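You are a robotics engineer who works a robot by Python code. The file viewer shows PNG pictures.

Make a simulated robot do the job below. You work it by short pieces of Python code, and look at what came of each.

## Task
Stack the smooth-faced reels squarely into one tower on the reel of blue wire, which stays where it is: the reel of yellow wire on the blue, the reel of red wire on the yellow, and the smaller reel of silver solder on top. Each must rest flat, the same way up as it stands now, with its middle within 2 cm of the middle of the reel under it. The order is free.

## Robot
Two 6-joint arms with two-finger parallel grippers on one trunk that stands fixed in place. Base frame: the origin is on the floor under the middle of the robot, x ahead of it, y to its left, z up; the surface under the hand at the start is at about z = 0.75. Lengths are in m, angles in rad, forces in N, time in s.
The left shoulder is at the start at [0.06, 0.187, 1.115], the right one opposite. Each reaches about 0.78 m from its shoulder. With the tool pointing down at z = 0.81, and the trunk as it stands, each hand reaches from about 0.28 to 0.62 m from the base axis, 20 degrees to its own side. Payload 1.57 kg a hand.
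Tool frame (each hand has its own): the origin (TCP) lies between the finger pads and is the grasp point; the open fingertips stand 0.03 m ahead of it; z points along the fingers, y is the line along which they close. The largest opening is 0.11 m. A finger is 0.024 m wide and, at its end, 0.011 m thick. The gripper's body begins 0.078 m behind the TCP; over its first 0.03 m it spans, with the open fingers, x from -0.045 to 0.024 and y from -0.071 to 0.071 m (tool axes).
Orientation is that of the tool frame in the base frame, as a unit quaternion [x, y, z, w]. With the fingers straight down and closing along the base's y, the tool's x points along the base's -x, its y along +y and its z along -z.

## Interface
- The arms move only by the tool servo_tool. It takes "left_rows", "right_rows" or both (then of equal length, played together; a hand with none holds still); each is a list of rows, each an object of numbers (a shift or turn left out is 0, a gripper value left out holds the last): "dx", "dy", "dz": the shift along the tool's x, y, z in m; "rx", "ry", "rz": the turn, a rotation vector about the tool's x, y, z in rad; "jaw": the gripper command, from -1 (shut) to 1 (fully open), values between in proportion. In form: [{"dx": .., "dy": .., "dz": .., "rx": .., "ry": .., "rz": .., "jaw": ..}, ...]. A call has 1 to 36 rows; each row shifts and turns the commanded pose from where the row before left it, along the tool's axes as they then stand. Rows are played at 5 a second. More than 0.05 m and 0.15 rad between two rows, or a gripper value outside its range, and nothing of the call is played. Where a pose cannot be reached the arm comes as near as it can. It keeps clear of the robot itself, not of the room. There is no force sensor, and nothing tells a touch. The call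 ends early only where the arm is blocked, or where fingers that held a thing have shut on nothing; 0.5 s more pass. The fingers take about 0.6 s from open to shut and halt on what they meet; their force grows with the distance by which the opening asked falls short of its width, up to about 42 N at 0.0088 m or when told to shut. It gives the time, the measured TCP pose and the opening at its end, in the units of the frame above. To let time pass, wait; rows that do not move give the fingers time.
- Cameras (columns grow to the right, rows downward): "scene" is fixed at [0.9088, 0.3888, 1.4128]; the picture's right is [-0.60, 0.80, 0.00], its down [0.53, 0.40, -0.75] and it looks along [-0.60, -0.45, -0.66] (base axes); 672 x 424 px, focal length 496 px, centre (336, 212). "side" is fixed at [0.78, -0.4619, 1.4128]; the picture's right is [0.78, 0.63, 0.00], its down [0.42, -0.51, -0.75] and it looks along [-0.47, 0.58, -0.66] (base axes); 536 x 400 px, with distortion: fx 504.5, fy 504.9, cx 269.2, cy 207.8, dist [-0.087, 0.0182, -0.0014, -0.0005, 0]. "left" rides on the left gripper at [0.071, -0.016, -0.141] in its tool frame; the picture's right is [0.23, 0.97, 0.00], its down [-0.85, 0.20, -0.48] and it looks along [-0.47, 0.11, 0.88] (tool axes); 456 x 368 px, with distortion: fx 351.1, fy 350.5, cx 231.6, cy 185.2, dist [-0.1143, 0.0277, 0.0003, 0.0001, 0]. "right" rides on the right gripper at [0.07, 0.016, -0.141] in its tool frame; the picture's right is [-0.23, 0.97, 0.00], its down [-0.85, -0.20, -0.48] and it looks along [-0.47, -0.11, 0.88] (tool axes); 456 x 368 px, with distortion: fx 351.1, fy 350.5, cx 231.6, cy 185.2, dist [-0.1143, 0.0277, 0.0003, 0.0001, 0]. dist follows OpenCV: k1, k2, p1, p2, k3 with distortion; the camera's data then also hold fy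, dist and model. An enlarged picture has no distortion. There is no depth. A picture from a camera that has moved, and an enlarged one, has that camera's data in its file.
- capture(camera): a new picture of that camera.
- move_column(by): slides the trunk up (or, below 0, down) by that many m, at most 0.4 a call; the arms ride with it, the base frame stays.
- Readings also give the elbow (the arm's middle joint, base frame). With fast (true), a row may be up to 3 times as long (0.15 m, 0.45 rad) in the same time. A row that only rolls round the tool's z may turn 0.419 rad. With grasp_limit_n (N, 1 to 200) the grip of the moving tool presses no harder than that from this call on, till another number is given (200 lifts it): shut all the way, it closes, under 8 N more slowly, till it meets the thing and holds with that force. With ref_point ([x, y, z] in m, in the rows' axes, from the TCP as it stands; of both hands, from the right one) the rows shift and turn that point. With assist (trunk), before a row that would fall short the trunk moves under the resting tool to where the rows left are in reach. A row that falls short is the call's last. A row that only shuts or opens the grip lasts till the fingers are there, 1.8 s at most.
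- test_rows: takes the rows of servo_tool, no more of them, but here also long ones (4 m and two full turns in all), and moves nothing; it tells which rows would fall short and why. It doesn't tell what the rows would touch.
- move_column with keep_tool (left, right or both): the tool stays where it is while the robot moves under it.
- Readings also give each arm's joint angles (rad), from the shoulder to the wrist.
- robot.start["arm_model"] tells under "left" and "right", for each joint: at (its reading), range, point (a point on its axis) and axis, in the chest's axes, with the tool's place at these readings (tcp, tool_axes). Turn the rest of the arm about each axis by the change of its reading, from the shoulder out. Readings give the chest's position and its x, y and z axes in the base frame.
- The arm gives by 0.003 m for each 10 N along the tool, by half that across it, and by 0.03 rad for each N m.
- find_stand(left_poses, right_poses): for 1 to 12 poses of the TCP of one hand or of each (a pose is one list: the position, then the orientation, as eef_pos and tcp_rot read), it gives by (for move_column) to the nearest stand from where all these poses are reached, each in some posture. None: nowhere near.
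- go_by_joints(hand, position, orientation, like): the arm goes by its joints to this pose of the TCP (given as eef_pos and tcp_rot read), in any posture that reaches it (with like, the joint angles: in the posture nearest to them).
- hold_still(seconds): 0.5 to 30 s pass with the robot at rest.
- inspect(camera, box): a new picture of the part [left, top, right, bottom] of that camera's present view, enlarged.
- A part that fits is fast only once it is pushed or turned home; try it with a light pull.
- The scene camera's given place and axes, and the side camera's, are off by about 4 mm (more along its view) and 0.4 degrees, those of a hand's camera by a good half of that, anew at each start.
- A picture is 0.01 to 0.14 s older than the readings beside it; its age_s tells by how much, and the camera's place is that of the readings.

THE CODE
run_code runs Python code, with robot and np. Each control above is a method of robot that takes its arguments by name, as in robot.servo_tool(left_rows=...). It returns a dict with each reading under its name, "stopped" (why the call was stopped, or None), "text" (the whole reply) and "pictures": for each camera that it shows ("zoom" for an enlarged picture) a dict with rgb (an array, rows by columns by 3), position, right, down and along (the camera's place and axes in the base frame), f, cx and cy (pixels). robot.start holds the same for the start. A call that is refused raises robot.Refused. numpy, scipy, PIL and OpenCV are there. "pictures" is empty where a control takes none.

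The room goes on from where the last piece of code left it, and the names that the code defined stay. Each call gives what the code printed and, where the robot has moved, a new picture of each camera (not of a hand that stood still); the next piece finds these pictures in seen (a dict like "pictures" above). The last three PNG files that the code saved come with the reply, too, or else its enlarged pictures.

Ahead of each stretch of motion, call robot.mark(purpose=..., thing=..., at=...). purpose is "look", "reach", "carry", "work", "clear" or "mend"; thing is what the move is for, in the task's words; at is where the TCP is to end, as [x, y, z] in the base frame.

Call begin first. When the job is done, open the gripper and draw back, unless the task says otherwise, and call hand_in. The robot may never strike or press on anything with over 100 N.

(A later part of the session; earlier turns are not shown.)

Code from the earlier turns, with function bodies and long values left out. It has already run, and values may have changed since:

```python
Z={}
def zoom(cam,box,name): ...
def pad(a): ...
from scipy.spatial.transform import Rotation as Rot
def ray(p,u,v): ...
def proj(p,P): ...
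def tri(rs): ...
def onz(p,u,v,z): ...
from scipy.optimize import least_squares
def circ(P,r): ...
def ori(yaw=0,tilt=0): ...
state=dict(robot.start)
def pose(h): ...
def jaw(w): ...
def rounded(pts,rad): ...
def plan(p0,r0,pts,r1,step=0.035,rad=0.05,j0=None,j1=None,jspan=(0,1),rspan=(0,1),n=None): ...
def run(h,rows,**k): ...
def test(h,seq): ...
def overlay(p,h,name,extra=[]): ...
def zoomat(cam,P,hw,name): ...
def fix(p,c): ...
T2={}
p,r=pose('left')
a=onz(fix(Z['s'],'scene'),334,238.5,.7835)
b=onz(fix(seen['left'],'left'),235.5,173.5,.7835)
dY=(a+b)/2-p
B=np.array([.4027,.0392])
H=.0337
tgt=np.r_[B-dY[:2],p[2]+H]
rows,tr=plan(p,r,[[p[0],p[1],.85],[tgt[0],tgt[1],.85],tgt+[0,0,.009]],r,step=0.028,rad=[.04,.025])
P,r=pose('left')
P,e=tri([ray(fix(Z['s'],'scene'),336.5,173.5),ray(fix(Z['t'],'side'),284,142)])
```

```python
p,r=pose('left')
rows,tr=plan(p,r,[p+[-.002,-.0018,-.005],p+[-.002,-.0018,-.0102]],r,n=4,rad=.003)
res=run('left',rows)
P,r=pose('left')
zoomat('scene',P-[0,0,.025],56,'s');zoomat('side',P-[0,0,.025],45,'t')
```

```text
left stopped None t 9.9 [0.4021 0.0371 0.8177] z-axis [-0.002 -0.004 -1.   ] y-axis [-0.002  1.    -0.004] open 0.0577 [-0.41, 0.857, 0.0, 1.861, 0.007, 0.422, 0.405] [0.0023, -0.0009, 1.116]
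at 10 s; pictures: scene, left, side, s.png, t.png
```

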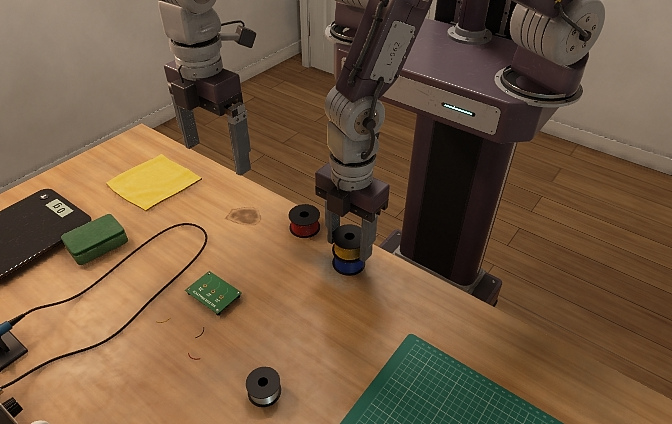

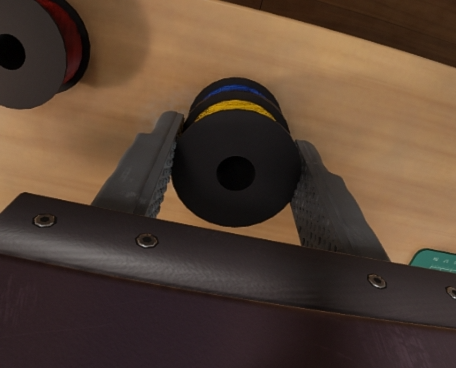

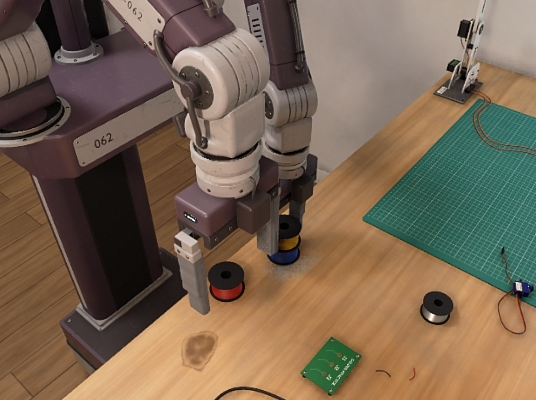

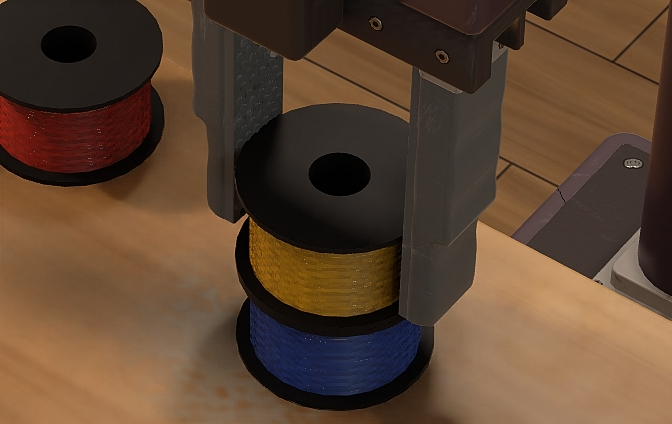

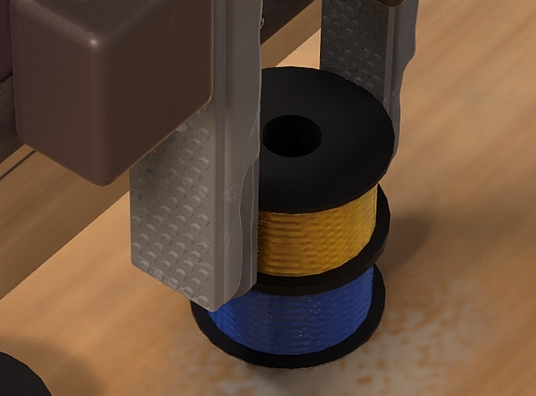

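```python
p,r=pose('left')
W=[.60,.21,.89]
robot.mark(purpose='clear',thing='reel of yellow wire',at=W)
rows,tr=plan(p,r,[[p[0],p[1],.895],W],ori(0,25),step=0.04,rad=.04,rspan=(.25,1))
print(tr.round(3))
rows=[{'jaw':jaw(.085)}]+rows
print(robot.test_rows(left_rows=rows)['text'])
res=run('left',rows)
p,r=pose('right')
robot.mark(purpose='reach',thing='reel of red wire',at=[.3785,-.084,.785])
rows,tr=plan(p,r,[[.3785,-.084,.885],[.3785,-.084,.84]],ori(),rad=0.05,j0=.11,j1=.09,step=0.04)
res=run('right',rows)
zoomat('right',T2['red'],90,'u')
zoomat('scene',np.r_[B,.80],56,'s');zoomat('side',np.r_[T2['red'][:2],.80],70,'t')
overlay(fix(Z['t'],'side'),'right','t')
```

```text
[[0.402 0.037 0.823]
 [0.402 0.037 0.838]
 [0.402 0.037 0.862]
 [0.412 0.046 0.887]
 [0.436 0.067 0.894]
 [0.464 0.091 0.893]
 [0.492 0.115 0.893]
 [0.519 0.14  0.892]
 [0.545 0.162 0.891]
 [0.567 0.181 0.891]
 [0.584 0.196 0.89 ]
 [0.596 0.206 0.89 ]
 [0.6   0.21  0.89 ]]
every row is in reach
left stopped None t 13.5 [0.6012 0.2085 0.8906] z-axis [ 0.4255  0.0011 -0.905 ] y-axis [0.0035 1.     0.0028] open 0.0848 [0.051, 0.876, 0.0, 1.518, 0.066, 0.307, -0.113] [0.0027, -0.0003, 1.1159]
right stopped None t 16.2 [ 0.3784 -0.084   0.8397] z-axis [ 0.006  0.002 -1.   ] y-axis [-0.     1.     0.002] open 0.0899 [-0.318, 0.717, 0.0, 2.072, -0.003, 0.344, 0.321] [0.0022, 0.0005, 1.1149]
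at 16 s; pictures: scene, right, left, side, u.png, s.png, t.png
```

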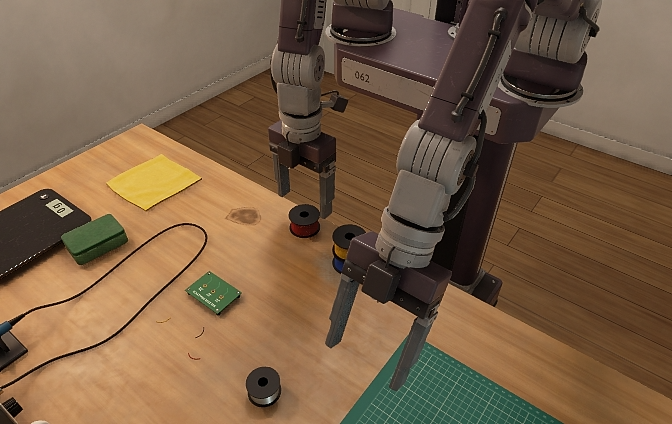

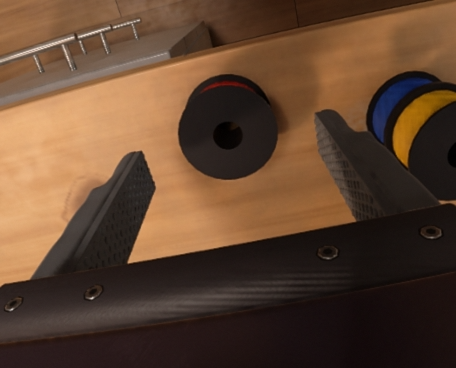

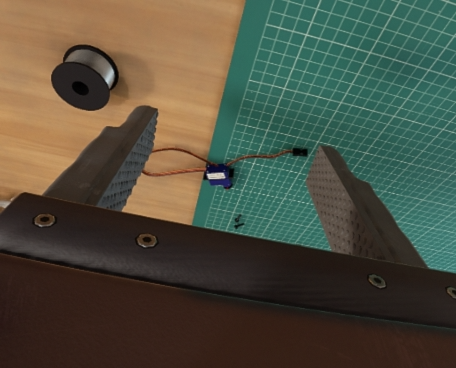

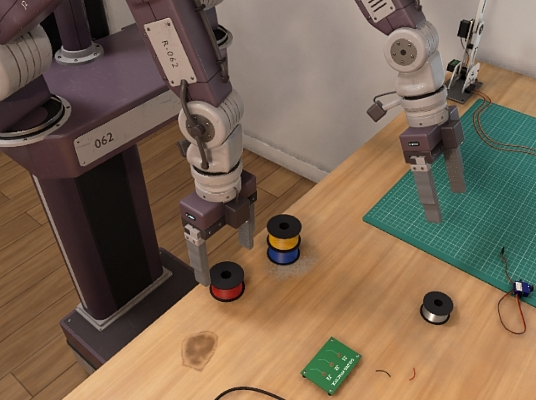

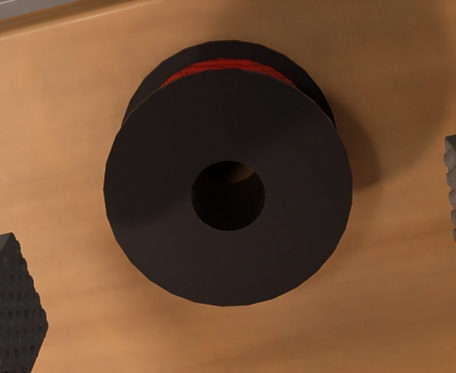

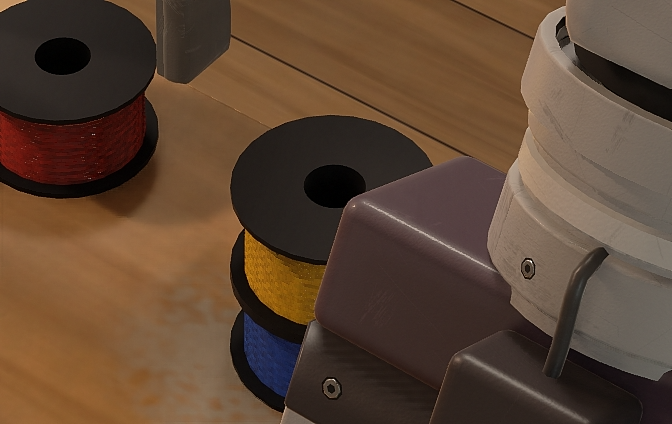

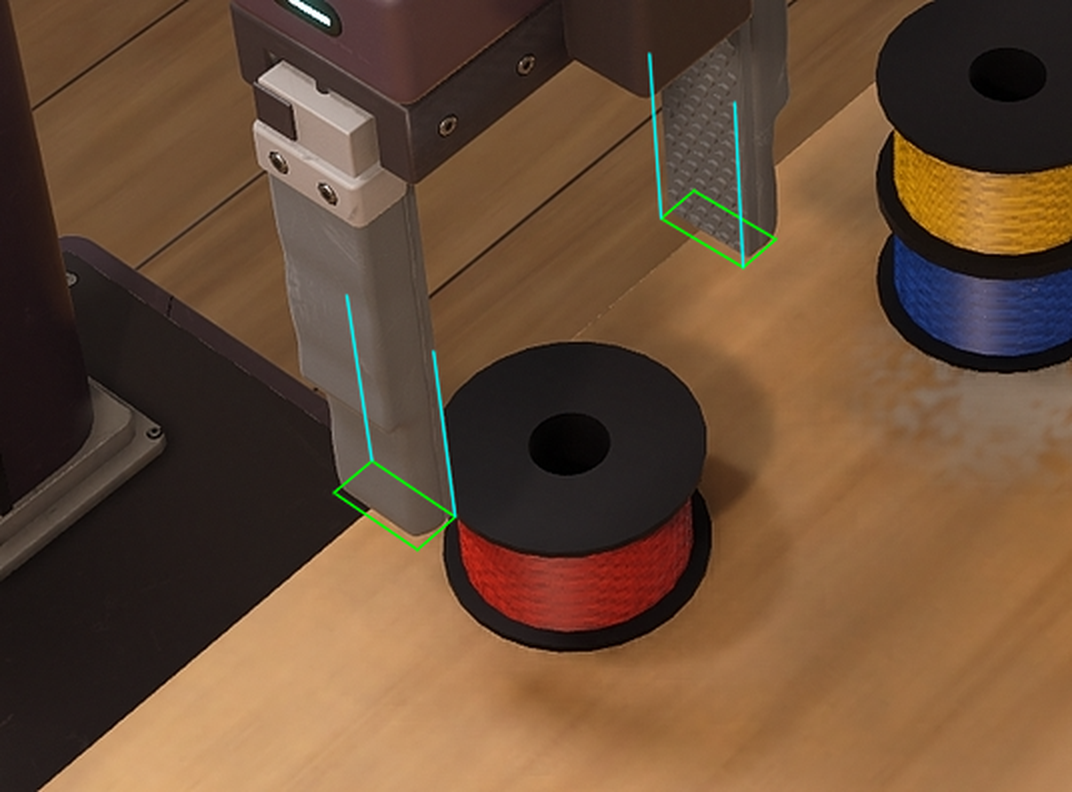

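```python
print('red',onz(Z['u'],228,196,.7837))
Y,e=tri([ray(fix(Z['s'],'scene'),335,186.5),ray(fix(Z['t'],'side'),1008/2,74.5/2)]);print('yellow',Y,e)
print('silver',onz(fix(seen['left'],'left'),80.5,88.5,.7755))
overlay(seen['right'],'right','u')
```

```text
red [ 0.38017738 -0.08542927  0.7837    ]
yellow [0.40259734 0.03927816 0.8174458 ] [np.float64(0.0004409758550427126), np.float64(0.00044097585504268046)]
silver [0.67607178 0.08840583 0.7755    ]
at 16 s; pictures: u.png
```

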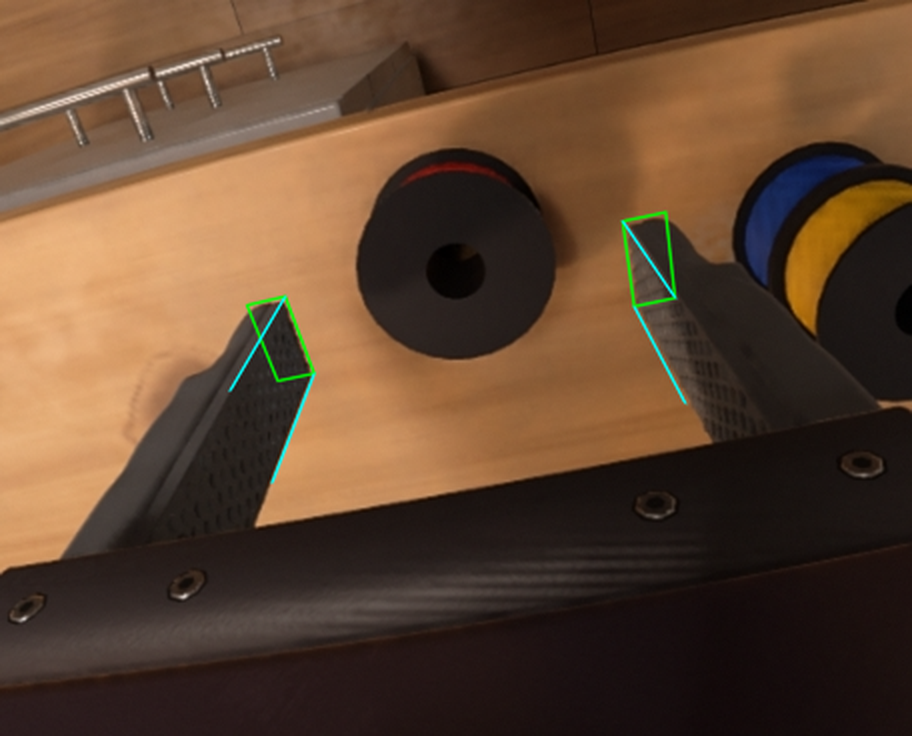

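```python
robot.mark(purpose='reach',thing='reel of red wire',at=[0.379,-0.085,0.785])
p,r=pose('right')
rows,tr=plan(p,r,[[.379,-.085,.785]],ori(),step=0.022)
res=run('right',rows+[{'jaw':-1}],grasp_limit_n=20)
P,r=pose('right')
zoomat('scene',P,56,'s');zoomat('side',P,45,'t')
```

```text
right stopped None t 19.9 [ 0.379  -0.084   0.7839] z-axis [-0.004 -0.002 -1.   ] y-axis [-0.     1.    -0.002] open 0.0585 [-0.311, 0.908, 0.0, 2.007, 0.002, 0.23, 0.309] [0.002, 0.0007, 1.115]
at 20 s; pictures: scene, right, side, s.png, t.png
```

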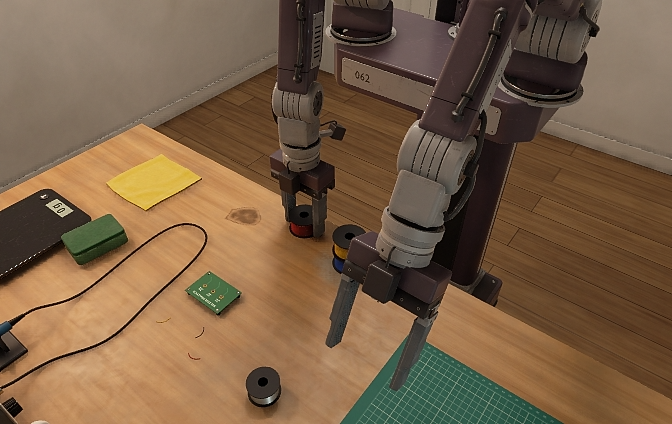

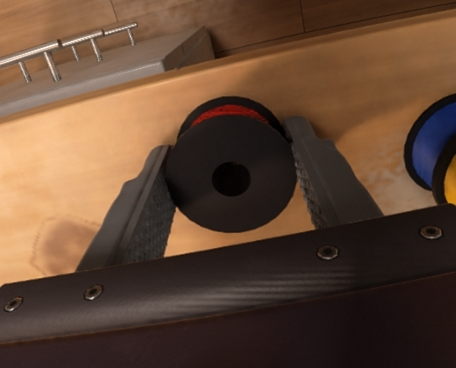

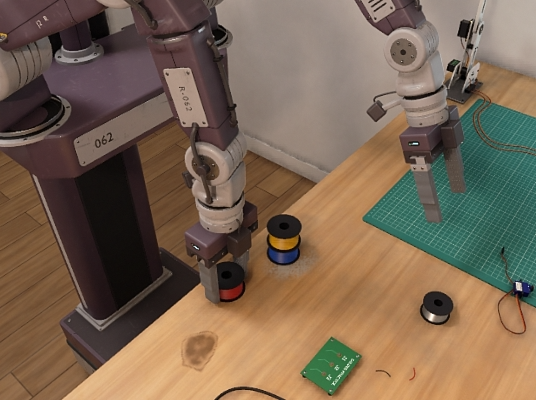

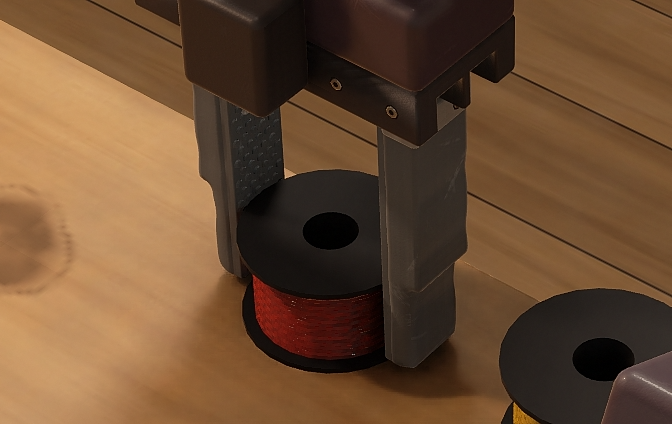

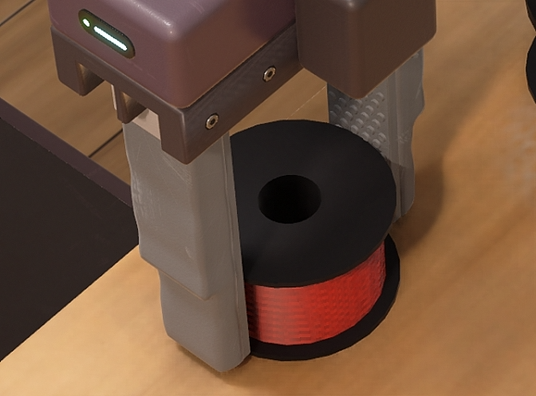

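```python
p,r=pose('right')
P,e=tri([ray(fix(Z['s'],'scene'),330.5,230.5),ray(fix(Z['t'],'side'),290,199)]);dR=P-p;print(P,e,dR)
tgt=np.r_[Y[:2]-dR[:2],p[2]+2*H]
robot.mark(purpose='carry',thing='reel of red wire',at=tgt.round(4).tolist())
rows,tr=plan(p,r,[[p[0],p[1],.884],[tgt[0],tgt[1],.884],tgt+[0,0,.009]],r,step=0.028,rad=[.04,.025])
print(tr.round(3))
res=run('right',rows)
P,r=pose('right')
zoomat('scene',P-[0,0,.025],56,'s');zoomat('side',P-[0,0,.035],50,'t');print(tgt)
```

```text
[ 0.37949102 -0.08411072  0.78460124] [np.float64(0.0008293926300248904), np.float64(0.000829392630024798)] [ 0.00049102 -0.00011072  0.00070124]
[[ 0.379 -0.084  0.788]
 [ 0.379 -0.084  0.798]
 [ 0.379 -0.084  0.814]
 [ 0.379 -0.084  0.835]
 [ 0.379 -0.082  0.858]
 [ 0.382 -0.069  0.878]
 [ 0.386 -0.044  0.884]
 [ 0.391 -0.019  0.884]
 [ 0.395  0.004  0.884]
 [ 0.399  0.024  0.883]
 [ 0.402  0.036  0.874]
 [ 0.402  0.039  0.864]
 [ 0.402  0.039  0.86 ]]
right stopped None t 22.8 [0.4012 0.0392 0.8618] z-axis [-0.004 -0.002 -1.   ] y-axis [-0.     1.    -0.002] open 0.0585 [-0.588, 0.82, 0.0, 1.674, 0.002, 0.651, 0.588] [0.0023, 0.001, 1.1149]
[0.40210632 0.03938888 0.8513    ]
at 23 s; pictures: scene, right, side, s.png, t.png
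```

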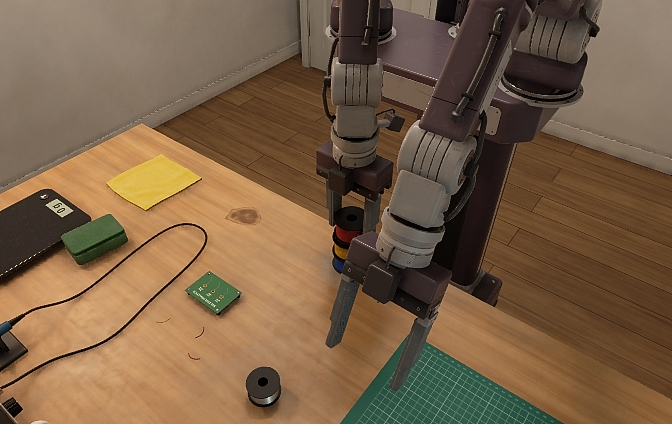

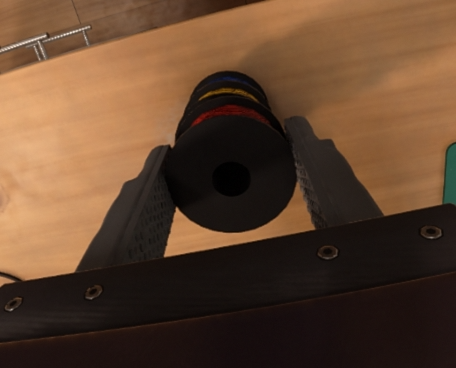

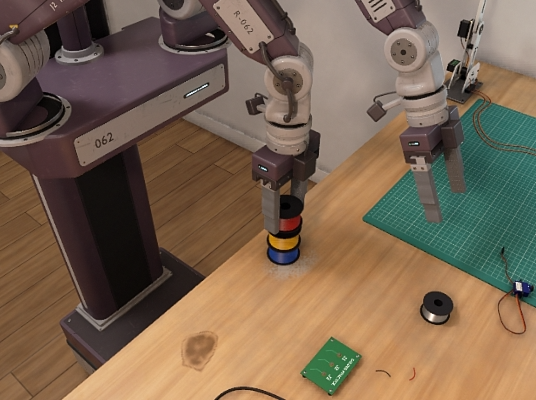

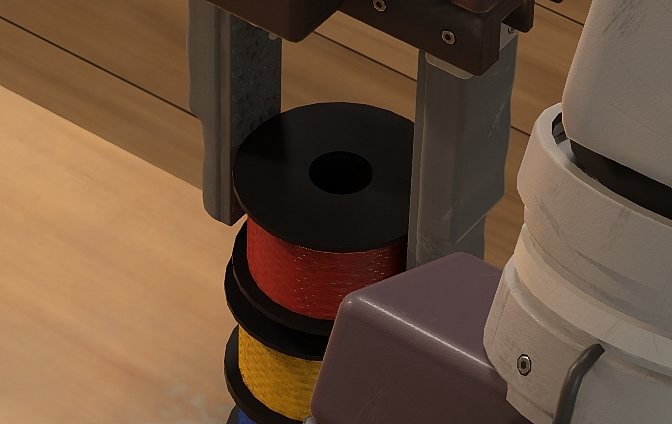

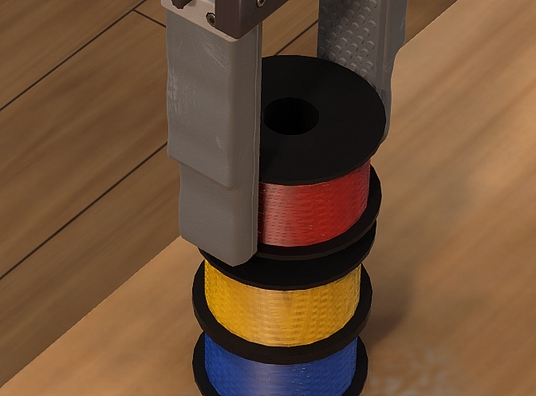

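```python
p,r=pose('right')
P,e=tri([ray(fix(Z['s'],'scene'),340.5,172.5),ray(fix(Z['t'],'side'),291.5,116.5)]);print(P,e,P-p)
d=np.r_[np.clip(Y[:2]-P[:2],-.003,.003),Y[2]+H-P[2]];print(d)
d[2]=max(d[2],-.0112)
rows,tr=plan(p,r,[p+[d[0],d[1],-.005],p+d],r,n=4,rad=.003)
res=run('right',rows)
P,r=pose('right')
zoomat('scene',P-[0,0,.025],56,'s');zoomat('side',P-[0,0,.035],50,'t')
```

```text
[0.4023683  0.04184043 0.86089077] [np.float64(0.0006660047650851748), np.float64(0.0006660047650851852)] [ 0.0011683   0.00264043 -0.00090923]
[ 0.00022904 -0.00256227 -0.00974496]
right stopped None t 23.9 [0.4025 0.0371 0.852 ] z-axis [-0.004 -0.002 -1.   ] y-axis [-0.     1.    -0.002] open 0.0585 [-0.581, 0.841, 0.0, 1.679, 0.002, 0.625, 0.579] [0.0022, 0.001, 1.1149]
at 24 s; pictures: scene, right, side, s.png, t.png
```

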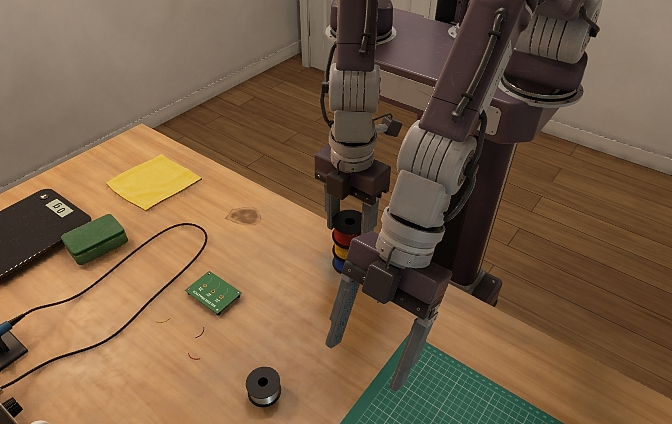

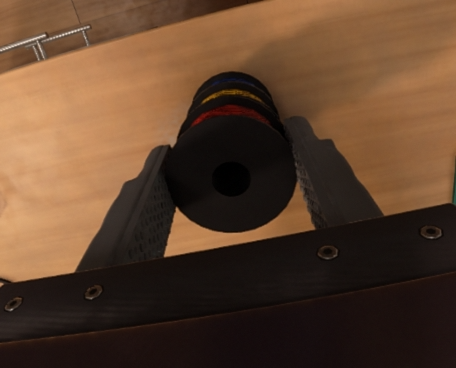

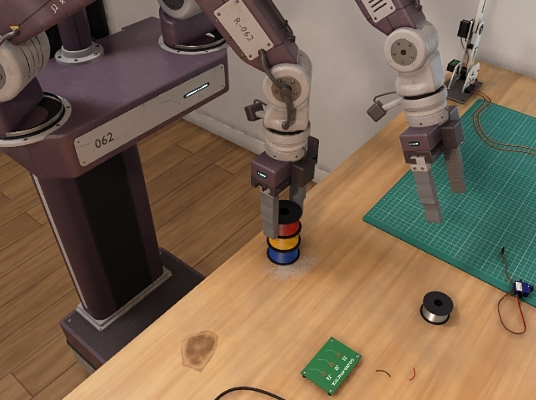

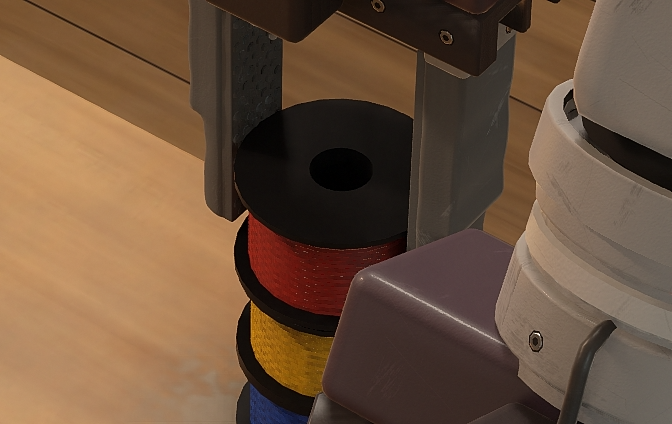

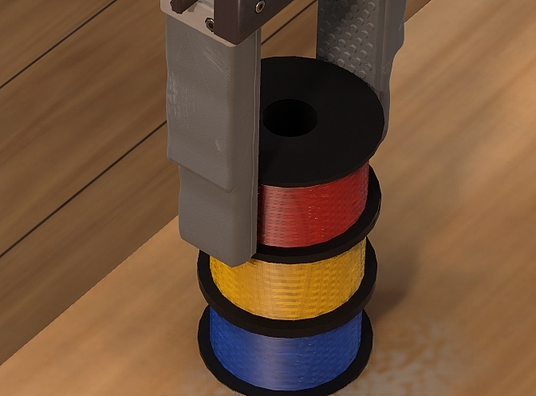

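```python
p,r=pose('right')
W=[.385,-.19,.94]
robot.mark(purpose='clear',thing='reel of red wire',at=W)
rows,tr=plan(p,r,[[p[0],p[1],.935],W],ori(),step=0.04,rad=.035,j0=.088,j1=.11,jspan=(.3,.9))
print(tr.round(3))
res=run('right',[{'jaw':jaw(.088)}]+rows)
S=np.array([.6768,.0883,.7755])
oS=ori(-9,25)
G=np.r_[S[:2]-.007*np.array([np.cos(np.radians(-9)),np.sin(np.radians(-9))]),.787]
pre=G-oS.apply([0,0,.05])
test('left',[(pre,oS),(G,oS),(G+[0,0,.06],oS),(G+[-.03,0,.13],oS),([.5,.06,.92],oS),([.396,.04,.92],oS),([.396,.04,.887],oS),([.396,.04,.93],oS),([.41,.05,.97],ori(-9,18))])
zoomat('scene',np.r_[B,.82],56,'s');zoomat('side',np.r_[B,.81],56,'t')
```

```text
[[ 0.402  0.037  0.858]
 [ 0.402  0.037  0.874]
 [ 0.402  0.037  0.899]
 [ 0.402  0.028  0.927]
 [ 0.399 -0.005  0.936]
 [ 0.396 -0.041  0.937]
 [ 0.394 -0.078  0.938]
 [ 0.391 -0.113  0.938]
 [ 0.389 -0.144  0.939]
 [ 0.387 -0.168  0.94 ]
 [ 0.385 -0.184  0.94 ]
 [ 0.385 -0.19   0.94 ]]
right stopped None t 27.0 [ 0.3836 -0.1903  0.9393] z-axis [ 0.002  0.004 -1.   ] y-axis [-0.     1.     0.004] open 0.1077 [0.014, 0.408, 0.0, 2.089, 0.007, 0.641, -0.019] [0.002, 0.0, 1.1149]
left hand would fall short: row 9 (row 9: the arm can't take that pose from this posture; short by 0.039 m and 0.105 rad; another posture of the arm reaches the last pose; with assist the robot looks for a place from which the rows are in reach)
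at 27 s; pictures: scene, right, side, s.png, t.png
```

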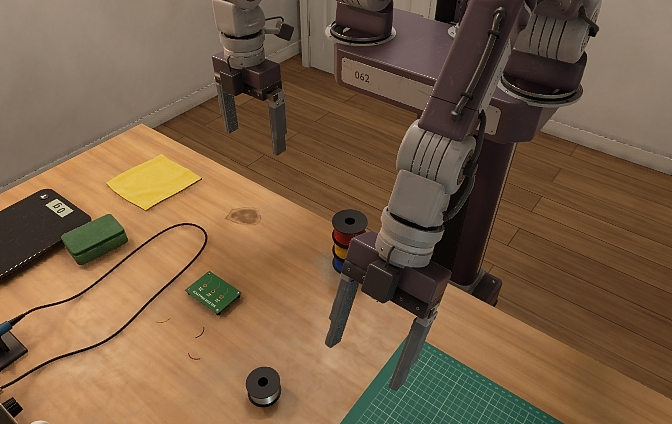

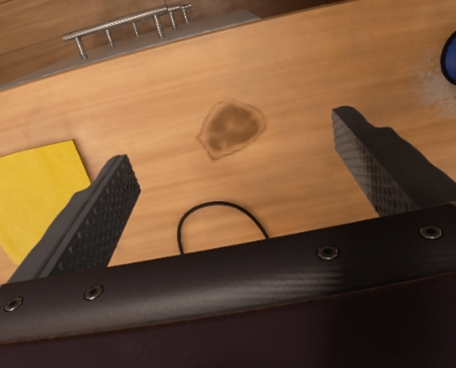

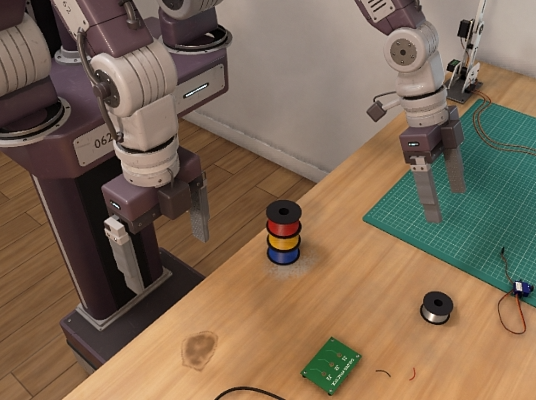

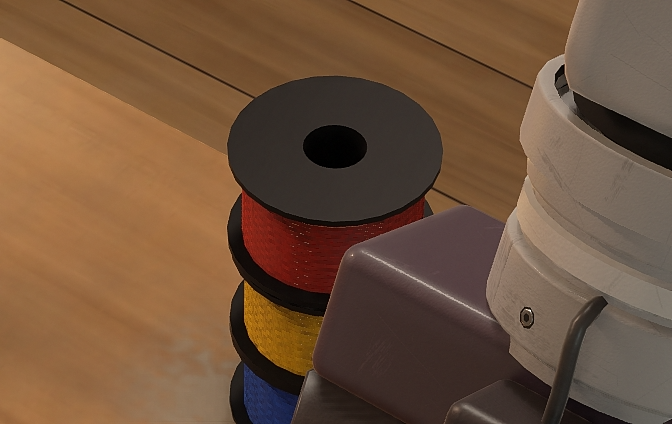

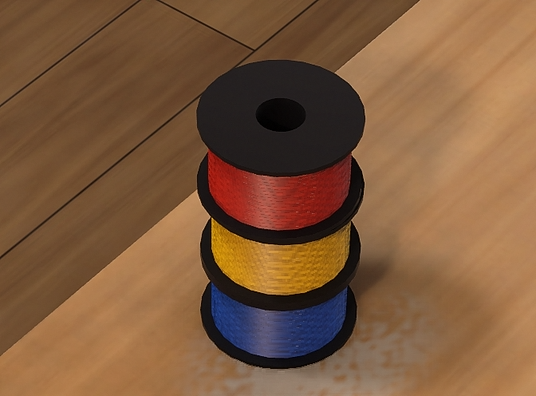

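```python
Rd,e=tri([ray(fix(Z['s'],'scene'),335.5,146.5),ray(fix(Z['t'],'side'),281,115)]);print('red top',Rd,e)
M=robot.start['arm_model']['left']
def fk(q,dz=0):
    P=np.array(M['tcp']);Rm=Rot.from_matrix(np.array(M['tool_axes']).T)
    for i in (6,5,4,3,1,0):
        a=np.array(M['axis'][i]);a/=np.linalg.norm(a);o=np.array(M['point'][i]);Q=Rot.from_rotvec(a*(q[i]-M['at'][i]))
        P=o+Q.apply(P-o);Rm=Q*Rm
    return P+np.array(state['chest position'])+[0,0,dz],Rm
idx=[0,1,3,4,5,6]
def ik(P,Rm,q0,dz=0):
    def f(x):
        q=np.zeros(7);q[idx]=x;a,b=fk(q,dz);return np.r_[a-P,.2*(b*Rm.inv()).as_rotvec()]
    s=least_squares(f,np.array(q0)[idx]);q=np.zeros(7);q[idx]=s.x;return q,np.linalg.norm(s.fun)
np.set_printoptions(suppress=True,linewidth=150)
for dz,y0,y1,t in((0,-9,-9,25),(0,0,0,25),(0,0,15,25),(-.10,-9,-23,23),(-.10,-9,-9,23),(-.10,0,0,25)):
    print(dz,y0,y1,t);q=state['left_joint angles']
    for P,y in((pre,y0),(G,y0),(G+[-.03,0,.1],y0),([.53,.06,.92],(y0+y1)/2),([.46,.05,.92],y1),([.396,.04,.915],y1),([.396,.04,.887],y1),([.396,.04,.93],y1),([.396,.04,.96],y1)):
        q,e=ik(np.array(P),ori(y,t),q,dz);print('  ',np.round(P,3),q.round(2),round(e,4))
```

```text
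red top [0.40203749 0.03807274 0.85139116] [np.float64(0.0006611950612900921), np.float64(0.000661195061290033)]
0 -9 -9 25
   [0.649 0.093 0.832] [-0.16  1.2   0.    1.06 -0.    0.44  0.  ] 0.0
   [0.67  0.089 0.787] [-0.16  1.44  0.    0.72 -0.    0.54  0.  ] 0.0
   [0.64  0.089 0.887] [-0.17  1.04  0.    1.17 -0.01  0.49  0.02] 0.0
   [0.53 0.06 0.92] [-0.29  0.67  0.    1.81 -0.25  0.24  0.36] 0.0
   [0.46 0.05 0.92] [-0.39  0.53  0.    2.12 -0.94  0.12  1.14] 0.0
   [0.396 0.04  0.915] [-0.51  0.44  0.    2.36 -1.98  0.16  2.31] 0.0
   [0.396 0.04  0.887] [-0.51  0.54  0.    2.36 -2.43  0.22  2.76] 0.0
   [0.396 0.04  0.93 ] [-0.51  0.39  0.    2.35 -1.6   0.15  1.92] 0.0
   [0.396 0.04  0.96 ] [-0.51  0.29  0.    2.33 -0.89  0.19  1.21] 0.0
0 0 0 25
   [0.649 0.093 0.832] [-0.19  1.21  0.    1.04 -0.18  0.47  0.34] 0.0
   [0.67  0.089 0.787] [-0.19  1.45  0.    0.7  -0.15  0.57  0.3 ] 0.0
   [0.64  0.089 0.887] [-0.2   1.05  0.    1.15 -0.17  0.52  0.33] 0.0
   [0.53 0.06 0.92] [-0.33  0.68  0.    1.79 -0.5   0.29  0.79] 0.0
   [0.46 0.05 0.92] [-0.43  0.54  0.    2.09 -1.02  0.21  1.41] 0.0
   [0.396 0.04  0.915] [-0.56  0.45  0.    2.32 -1.61  0.23  2.13] 0.0
   [0.396 0.04  0.887] [-0.56  0.55  0.    2.33 -2.02  0.25  2.56] 0.0
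   [0.396 0.04  0.93 ] [-0.56  0.4   0.    2.32 -1.36  0.23  1.88] 0.0
   [0.396 0.04  0.96 ] [-0.56  0.3   0.    2.3  -0.94  0.28  1.44] 0.0
0 0 15 25
   [0.649 0.093 0.832] [-0.19  1.21  0.    1.04 -0.18  0.47  0.34] 0.0
   [0.67  0.089 0.787] [-0.19  1.45  0.    0.7  -0.15  0.57  0.3 ] 0.0
   [0.64  0.089 0.887] [-0.2   1.05  0.    1.15 -0.17  0.52  0.33] 0.0
   [0.53 0.06 0.92] [-0.36  0.7   0.    1.76 -0.61  0.36  1.03] 0.0
   [0.46 0.05 0.92] [-0.5   0.57  0.    2.02 -0.94  0.37  1.62] 0.0
   [0.396 0.04  0.915] [-0.63  0.49  0.    2.25 -1.22  0.36  2.05] 0.0
   [0.396 0.04  0.887] [-0.63  0.58  0.    2.25 -1.49  0.34  2.33] 0.0
   [0.396 0.04  0.93 ] [-0.63  0.44  0.    2.24 -1.1   0.38  1.91] 0.0
   [0.396 0.04  0.96 ] [-0.63  0.35  0.    2.22 -0.88  0.44  1.68] 0.0
-0.1 -9 -23 23
   [0.649 0.093 0.832] [-0.16  1.02  0.    1.01 -0.    0.71  0.  ] 0.0
   [0.67  0.089 0.787] [-0.16  1.22  0.    0.78 -0.    0.75  0.  ] 0.0
   [0.64  0.089 0.887] [-0.17  0.91  0.    1.02 -0.01  0.82  0.02] 0.0
   [0.53 0.06 0.92] [-0.26  0.49  0.    1.66  0.01  0.59 -0.03] 0.0
   [0.46 0.05 0.92] [-0.31  0.29  0.    1.98  0.08  0.47 -0.16] 0.0
   [0.396 0.04  0.915] [-0.42  0.14  0.    2.23 -0.01  0.38  0.03] 0.0
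   [0.396 0.04  0.887] [-0.42  0.21  0.    2.27 -0.02  0.26  0.03] 0.0
   [0.396 0.04  0.93 ] [-0.42  0.1   0.    2.2  -0.01  0.44  0.03] 0.0
   [0.396 0.04  0.96 ] [-0.42  0.05  0.    2.13 -0.01  0.56  0.02] 0.0
-0.1 -9 -9 23
   [0.649 0.093 0.832] [-0.16  1.02  0.    1.01 -0.    0.71  0.  ] 0.0
   [0.67  0.089 0.787] [-0.16  1.22  0.    0.78 -0.    0.75  0.  ] 0.0
   [0.64  0.089 0.887] [-0.17  0.91  0.    1.02 -0.01  0.82  0.02] 0.0
   [0.53 0.06 0.92] [-0.29  0.49  0.    1.66 -0.09  0.6   0.2 ] 0.0
   [0.46 0.05 0.92] [-0.38  0.3   0.    1.97 -0.18  0.49  0.37] 0.0
   [0.396 0.04  0.915] [-0.5   0.15  0.    2.21 -0.32  0.42  0.61] 0.0
   [0.396 0.04  0.887] [-0.5   0.22  0.    2.26 -0.43  0.32  0.73] 0.0
   [0.396 0.04  0.93 ] [-0.5   0.11  0.    2.18 -0.29  0.48  0.57] 0.0
   [0.396 0.04  0.96 ] [-0.5   0.06  0.    2.12 -0.23  0.6   0.51] 0.0
-0.1 0 0 25
   [0.649 0.093 0.832] [-0.19  1.    0.    1.07 -0.13  0.65  0.28] 0.0
   [0.67  0.089 0.787] [-0.19  1.19  0.    0.86 -0.13  0.67  0.27] 0.0
   [0.64  0.089 0.887] [-0.2   0.88  0.    1.08 -0.12  0.76  0.27] 0.0
   [0.53 0.06 0.92] [-0.33  0.48  0.    1.69 -0.26  0.58  0.52] 0.0
   [0.46 0.05 0.92] [-0.43  0.3   0.    1.99 -0.38  0.49  0.74] 0.0
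   [0.396 0.04  0.915] [-0.56  0.16  0.    2.22 -0.54  0.45  1.02] 0.0
   [0.396 0.04  0.887] [-0.56  0.23  0.    2.26 -0.7   0.36  1.19] 0.0
   [0.396 0.04  0.93 ] [-0.56  0.12  0.    2.19 -0.48  0.51  0.95] 0.0
   [0.396 0.04  0.96 ] [-0.56  0.06  0.    2.12 -0.4   0.62  0.85] 0.0
at 27 s; pictures: none, as the robot has not moved
```

```python
oS=ori(-9,23)
pre=G-oS.apply([0,0,.05])
robot.mark(purpose='reach',thing='smaller reel of silver solder',at=G.round(4).tolist())
r=robot.move_column(by=-0.10,keep_tool='both');print(r['text'])
state.update({a:b for a,b in r.items() if a!='pictures'})
if r['stopped'] is None:
    p,r=pose('left')
    rows,tr=plan(p,r,[G-oS.apply([0,0,.085]),pre],oS,step=.035,rad=.04,rspan=(0,.85))
    print(tr.round(3))
    t=robot.test_rows(left_rows=rows)['text'];print(t)
    if 'every row' in t:
        res=run('left',rows)
        zoomat('left',S,90,'u');zoomat('side',S+[0,0,.02],60,'t')
```

```text
clock: 29.0
left_eef_pos: [0.6006, 0.2089, 0.8903]
left_tcp_rot: [0.002, 0.976, 0.001, 0.218]
left_opening: 0.0848
left_joint angles: [0.051, 0.679, 0.0, 1.45, 0.037, 0.572, -0.08]
left_elbow: [0.264, 0.1977, 1.218]
right_eef_pos: [0.3852, -0.1902, 0.9391]
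right_tcp_rot: [0.0, 1.0, 0.001, 0.002]
right_opening: 0.1077
right_joint angles: [0.012, 0.204, 0.0, 1.922, 0.002, 1.011, -0.014]
right_elbow: [0.1523, -0.1898, 1.2855]
trunk travel left (down, up): [-0.543, 0.447]
chest position: [0.001, -0.0001, 1.0143]
chest axes: [[1.0, 0.0, -0.0015], [0.0, 1.0, 0.0], [0.0015, 0.0, 1.0]]
[[0.603 0.201 0.889]
 [0.609 0.181 0.884]
 [0.618 0.154 0.878]
 [0.628 0.125 0.872]
 [0.638 0.102 0.858]
 [0.647 0.094 0.841]
 [0.651 0.092 0.833]]
every row is in reach
left stopped None t 30.8 [0.6508 0.0933 0.8339] z-axis [ 0.3846 -0.061  -0.921 ] y-axis [ 0.1529  0.9882 -0.0016] open 0.0848 [-0.157, 1.019, 0.0, 0.998, 0.002, 0.723, 0.003] [0.0011, -0.0004, 1.0146]
at 31 s; pictures: scene, left, side, u.png, t.png
```

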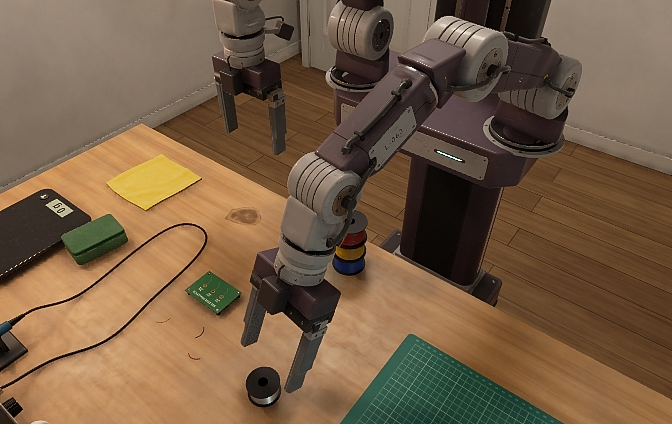

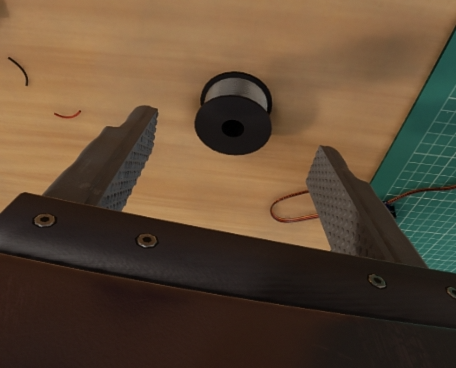

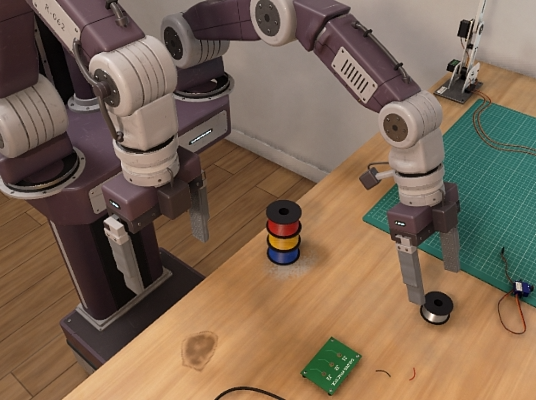

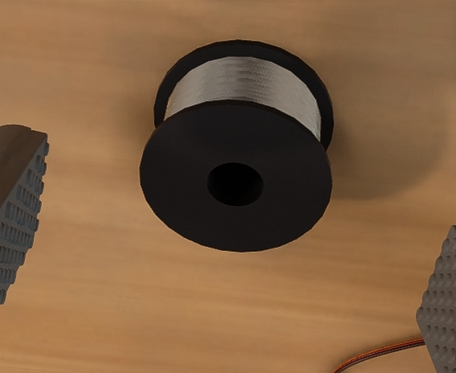

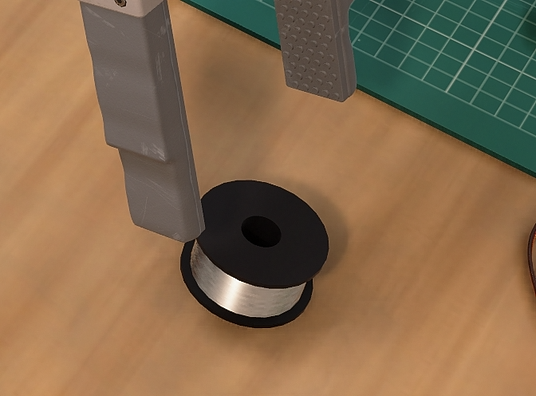

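```python
S2=onz(fix(Z['u'],'left'),235,184,.7755);print(S2)
if np.linalg.norm(S2-S)<.004:
    G2=G+np.r_[(S2-S)[:2]*.6,0]
    robot.mark(purpose='reach',thing='smaller reel of silver solder',at=G2.round(4).tolist())
    p,r=pose('left')
    rows,tr=plan(p,r,[G2],oS,step=0.022,j0=.085,j1=.072)
    res=run('left',rows+[{'jaw':-1}],grasp_limit_n=22)
    P,r=pose('left')
    zoomat('scene',P,56,'s');zoomat('side',P,45,'t')
```

```text
[0.67644747 0.08744092 0.7755    ]
left stopped None t 33.3 [0.6714 0.0891 0.7873] z-axis [ 0.3842 -0.0629 -0.9211] y-axis [0.1626 0.9867 0.0004] open 0.047 [-0.161, 1.208, 0.0, 0.792, -0.002, 0.742, 0.0] [0.0013, -0.0004, 1.0146]
at 33 s; pictures: scene, left, side, s.png, t.png
```

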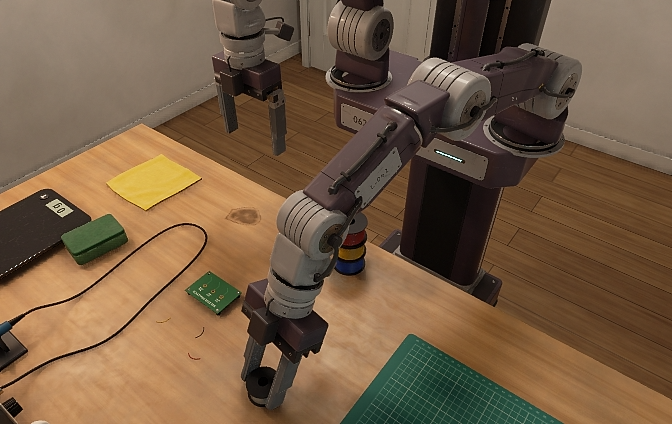

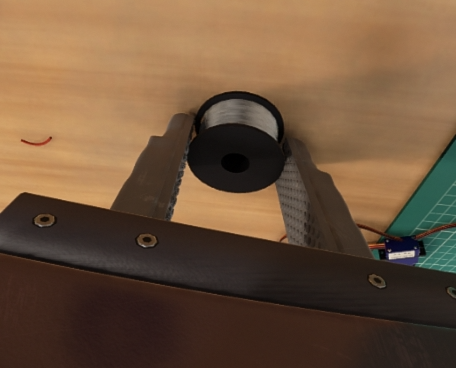

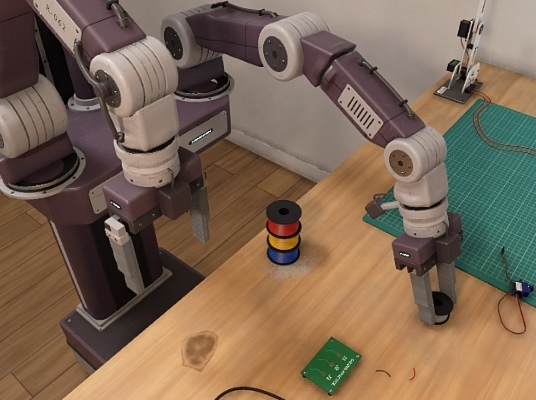

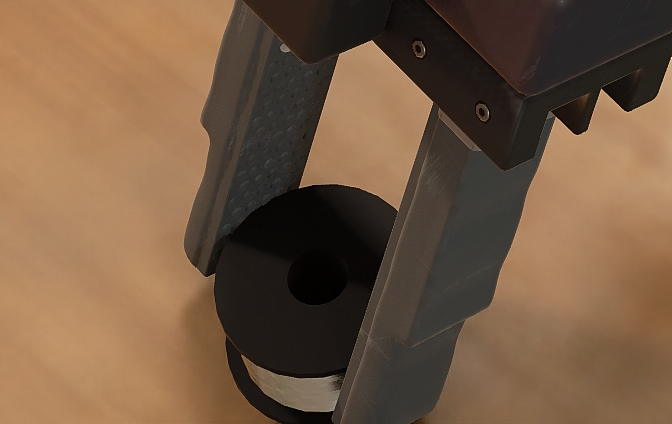

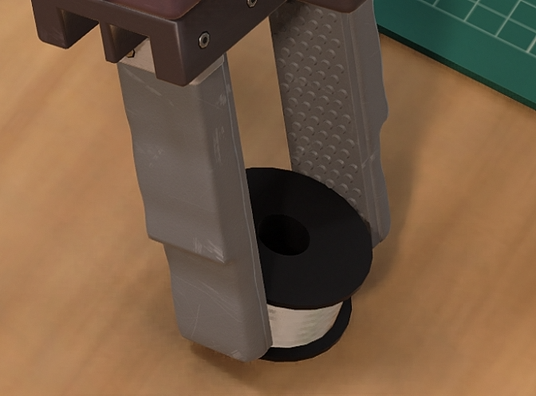

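```python
p,r=pose('left')
P,e=tri([ray(fix(Z['s'],'scene'),317.5,277.5),ray(fix(Z['t'],'side'),284,236)]);print(P,e,P-p)
b=onz(fix(seen['left'],'left'),235,163,.7755);print(b-p)
dS=(P+b)/2-p;zS=p[2]
tgt=np.r_[Rd[:2]-dS[:2],p[2]+3*H]
robot.mark(purpose='carry',thing='smaller reel of silver solder',at=tgt.round(4).tolist())
rows,tr=plan(p,r,[p+[-.003,0,.06],[.52,.062,.922],[tgt[0],tgt[1],.922],tgt+[0,0,.009]],r,step=0.034,rad=[.045,.06,.025])
print(tr.round(3))
t=robot.test_rows(left_rows=rows)['text'];print(t)
if 'every row' in t:
    res=run('left',rows)
    P,r=pose('left')
    zoomat('scene',P-[0,0,.035],56,'s');zoomat('side',P-[0,0,.035],45,'t');print(tgt)
```

```text
[0.67713479 0.08814202 0.77471342] [np.float64(0.0004963083623613635), np.float64(0.0004963083623612042)] [ 0.00573479 -0.00095798 -0.01258658]
[ 0.00188098 -0.00084255 -0.0118    ]
[[0.671 0.089 0.791]
 [0.671 0.089 0.803]
 [0.668 0.089 0.82 ]
 [0.659 0.087 0.841]
 [0.641 0.084 0.86 ]
 [0.615 0.079 0.874]
 [0.586 0.074 0.889]
 [0.556 0.069 0.903]
 [0.525 0.063 0.914]
 [0.494 0.057 0.92 ]
 [0.465 0.052 0.922]
 [0.438 0.047 0.922]
 [0.416 0.042 0.921]
 [0.402 0.04  0.912]
 [0.398 0.039 0.901]
 [0.398 0.039 0.897]]
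every row is in reach
left stopped None t 36.8 [0.3959 0.0375 0.8956] z-axis [ 0.386  -0.0631 -0.9203] y-axis [0.1626 0.9867 0.0006] open 0.0468 [-0.508, 0.197, 0.0, 2.241, -0.403, 0.349, 0.703] [0.0005, -0.0005, 1.0146]
[0.3982296 0.038973  0.8884   ]
at 37 s; pictures: scene, left, side, s.png, t.png
```

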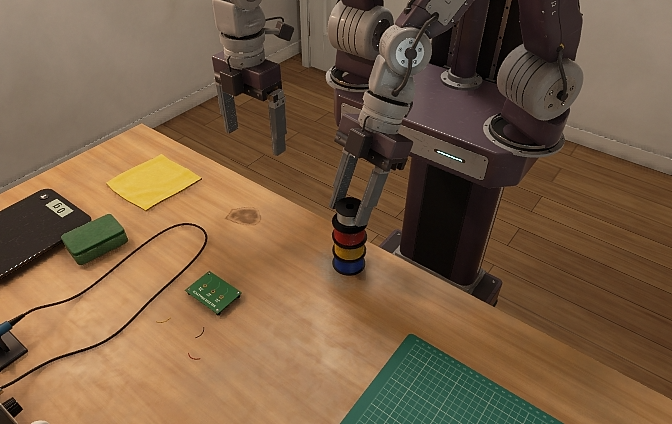

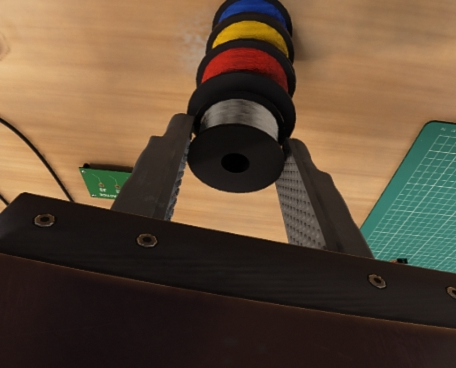

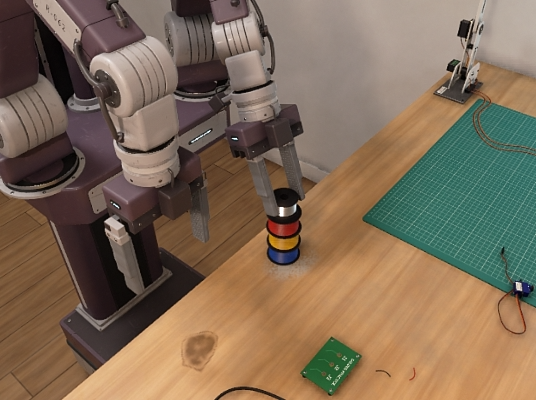

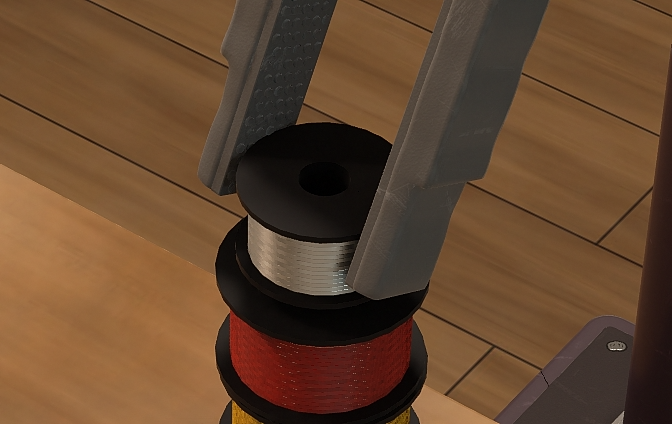

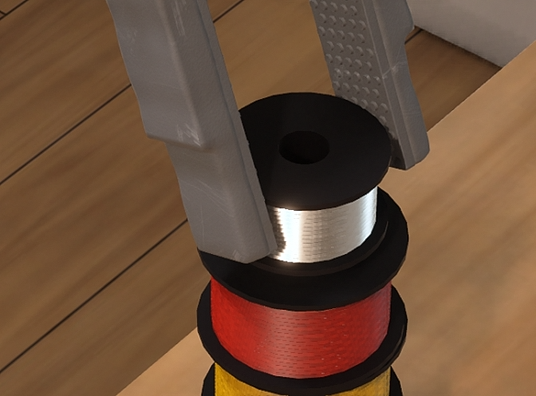

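```python
p,r=pose('left')
P,e=tri([ray(fix(Z['s'],'scene'),324,179),ray(fix(Z['t'],'side'),304,147.5)]);print(P,e,P-p)
d=np.r_[np.clip(Rd[:2]-P[:2],-.003,.003),Rd[2]+.0257-P[2]];print(d,tgt[2]-p[2])
d[2]=np.clip((d[2]+tgt[2]-p[2])/2-.0002,-.0082,-.0062)
rows,tr=plan(p,r,[p+[d[0],d[1],-.0035],p+d],r,n=4,rad=.002)
res=run('left',rows)
P,r=pose('left')
zoomat('scene',P-[0,0,.035],56,'s');zoomat('side',P-[0,0,.035],45,'t')
```

```text
[0.40228213 0.03762125 0.88354069] [np.float64(0.0006781228821458586), np.float64(0.0006781228821459524)] [ 0.00638213  0.00012125 -0.01205931]
[-0.00024464  0.00045149 -0.00644953] -0.007199999999999984
left stopped None t 37.9 [0.396  0.0381 0.8886] z-axis [ 0.386  -0.0631 -0.9203] y-axis [0.1626 0.9867 0.0006] open 0.0468 [-0.506, 0.211, 0.0, 2.251, -0.431, 0.326, 0.73] [0.002, -0.0009, 1.0159]
at 38 s; pictures: scene, left, side, s.png, t.png
```

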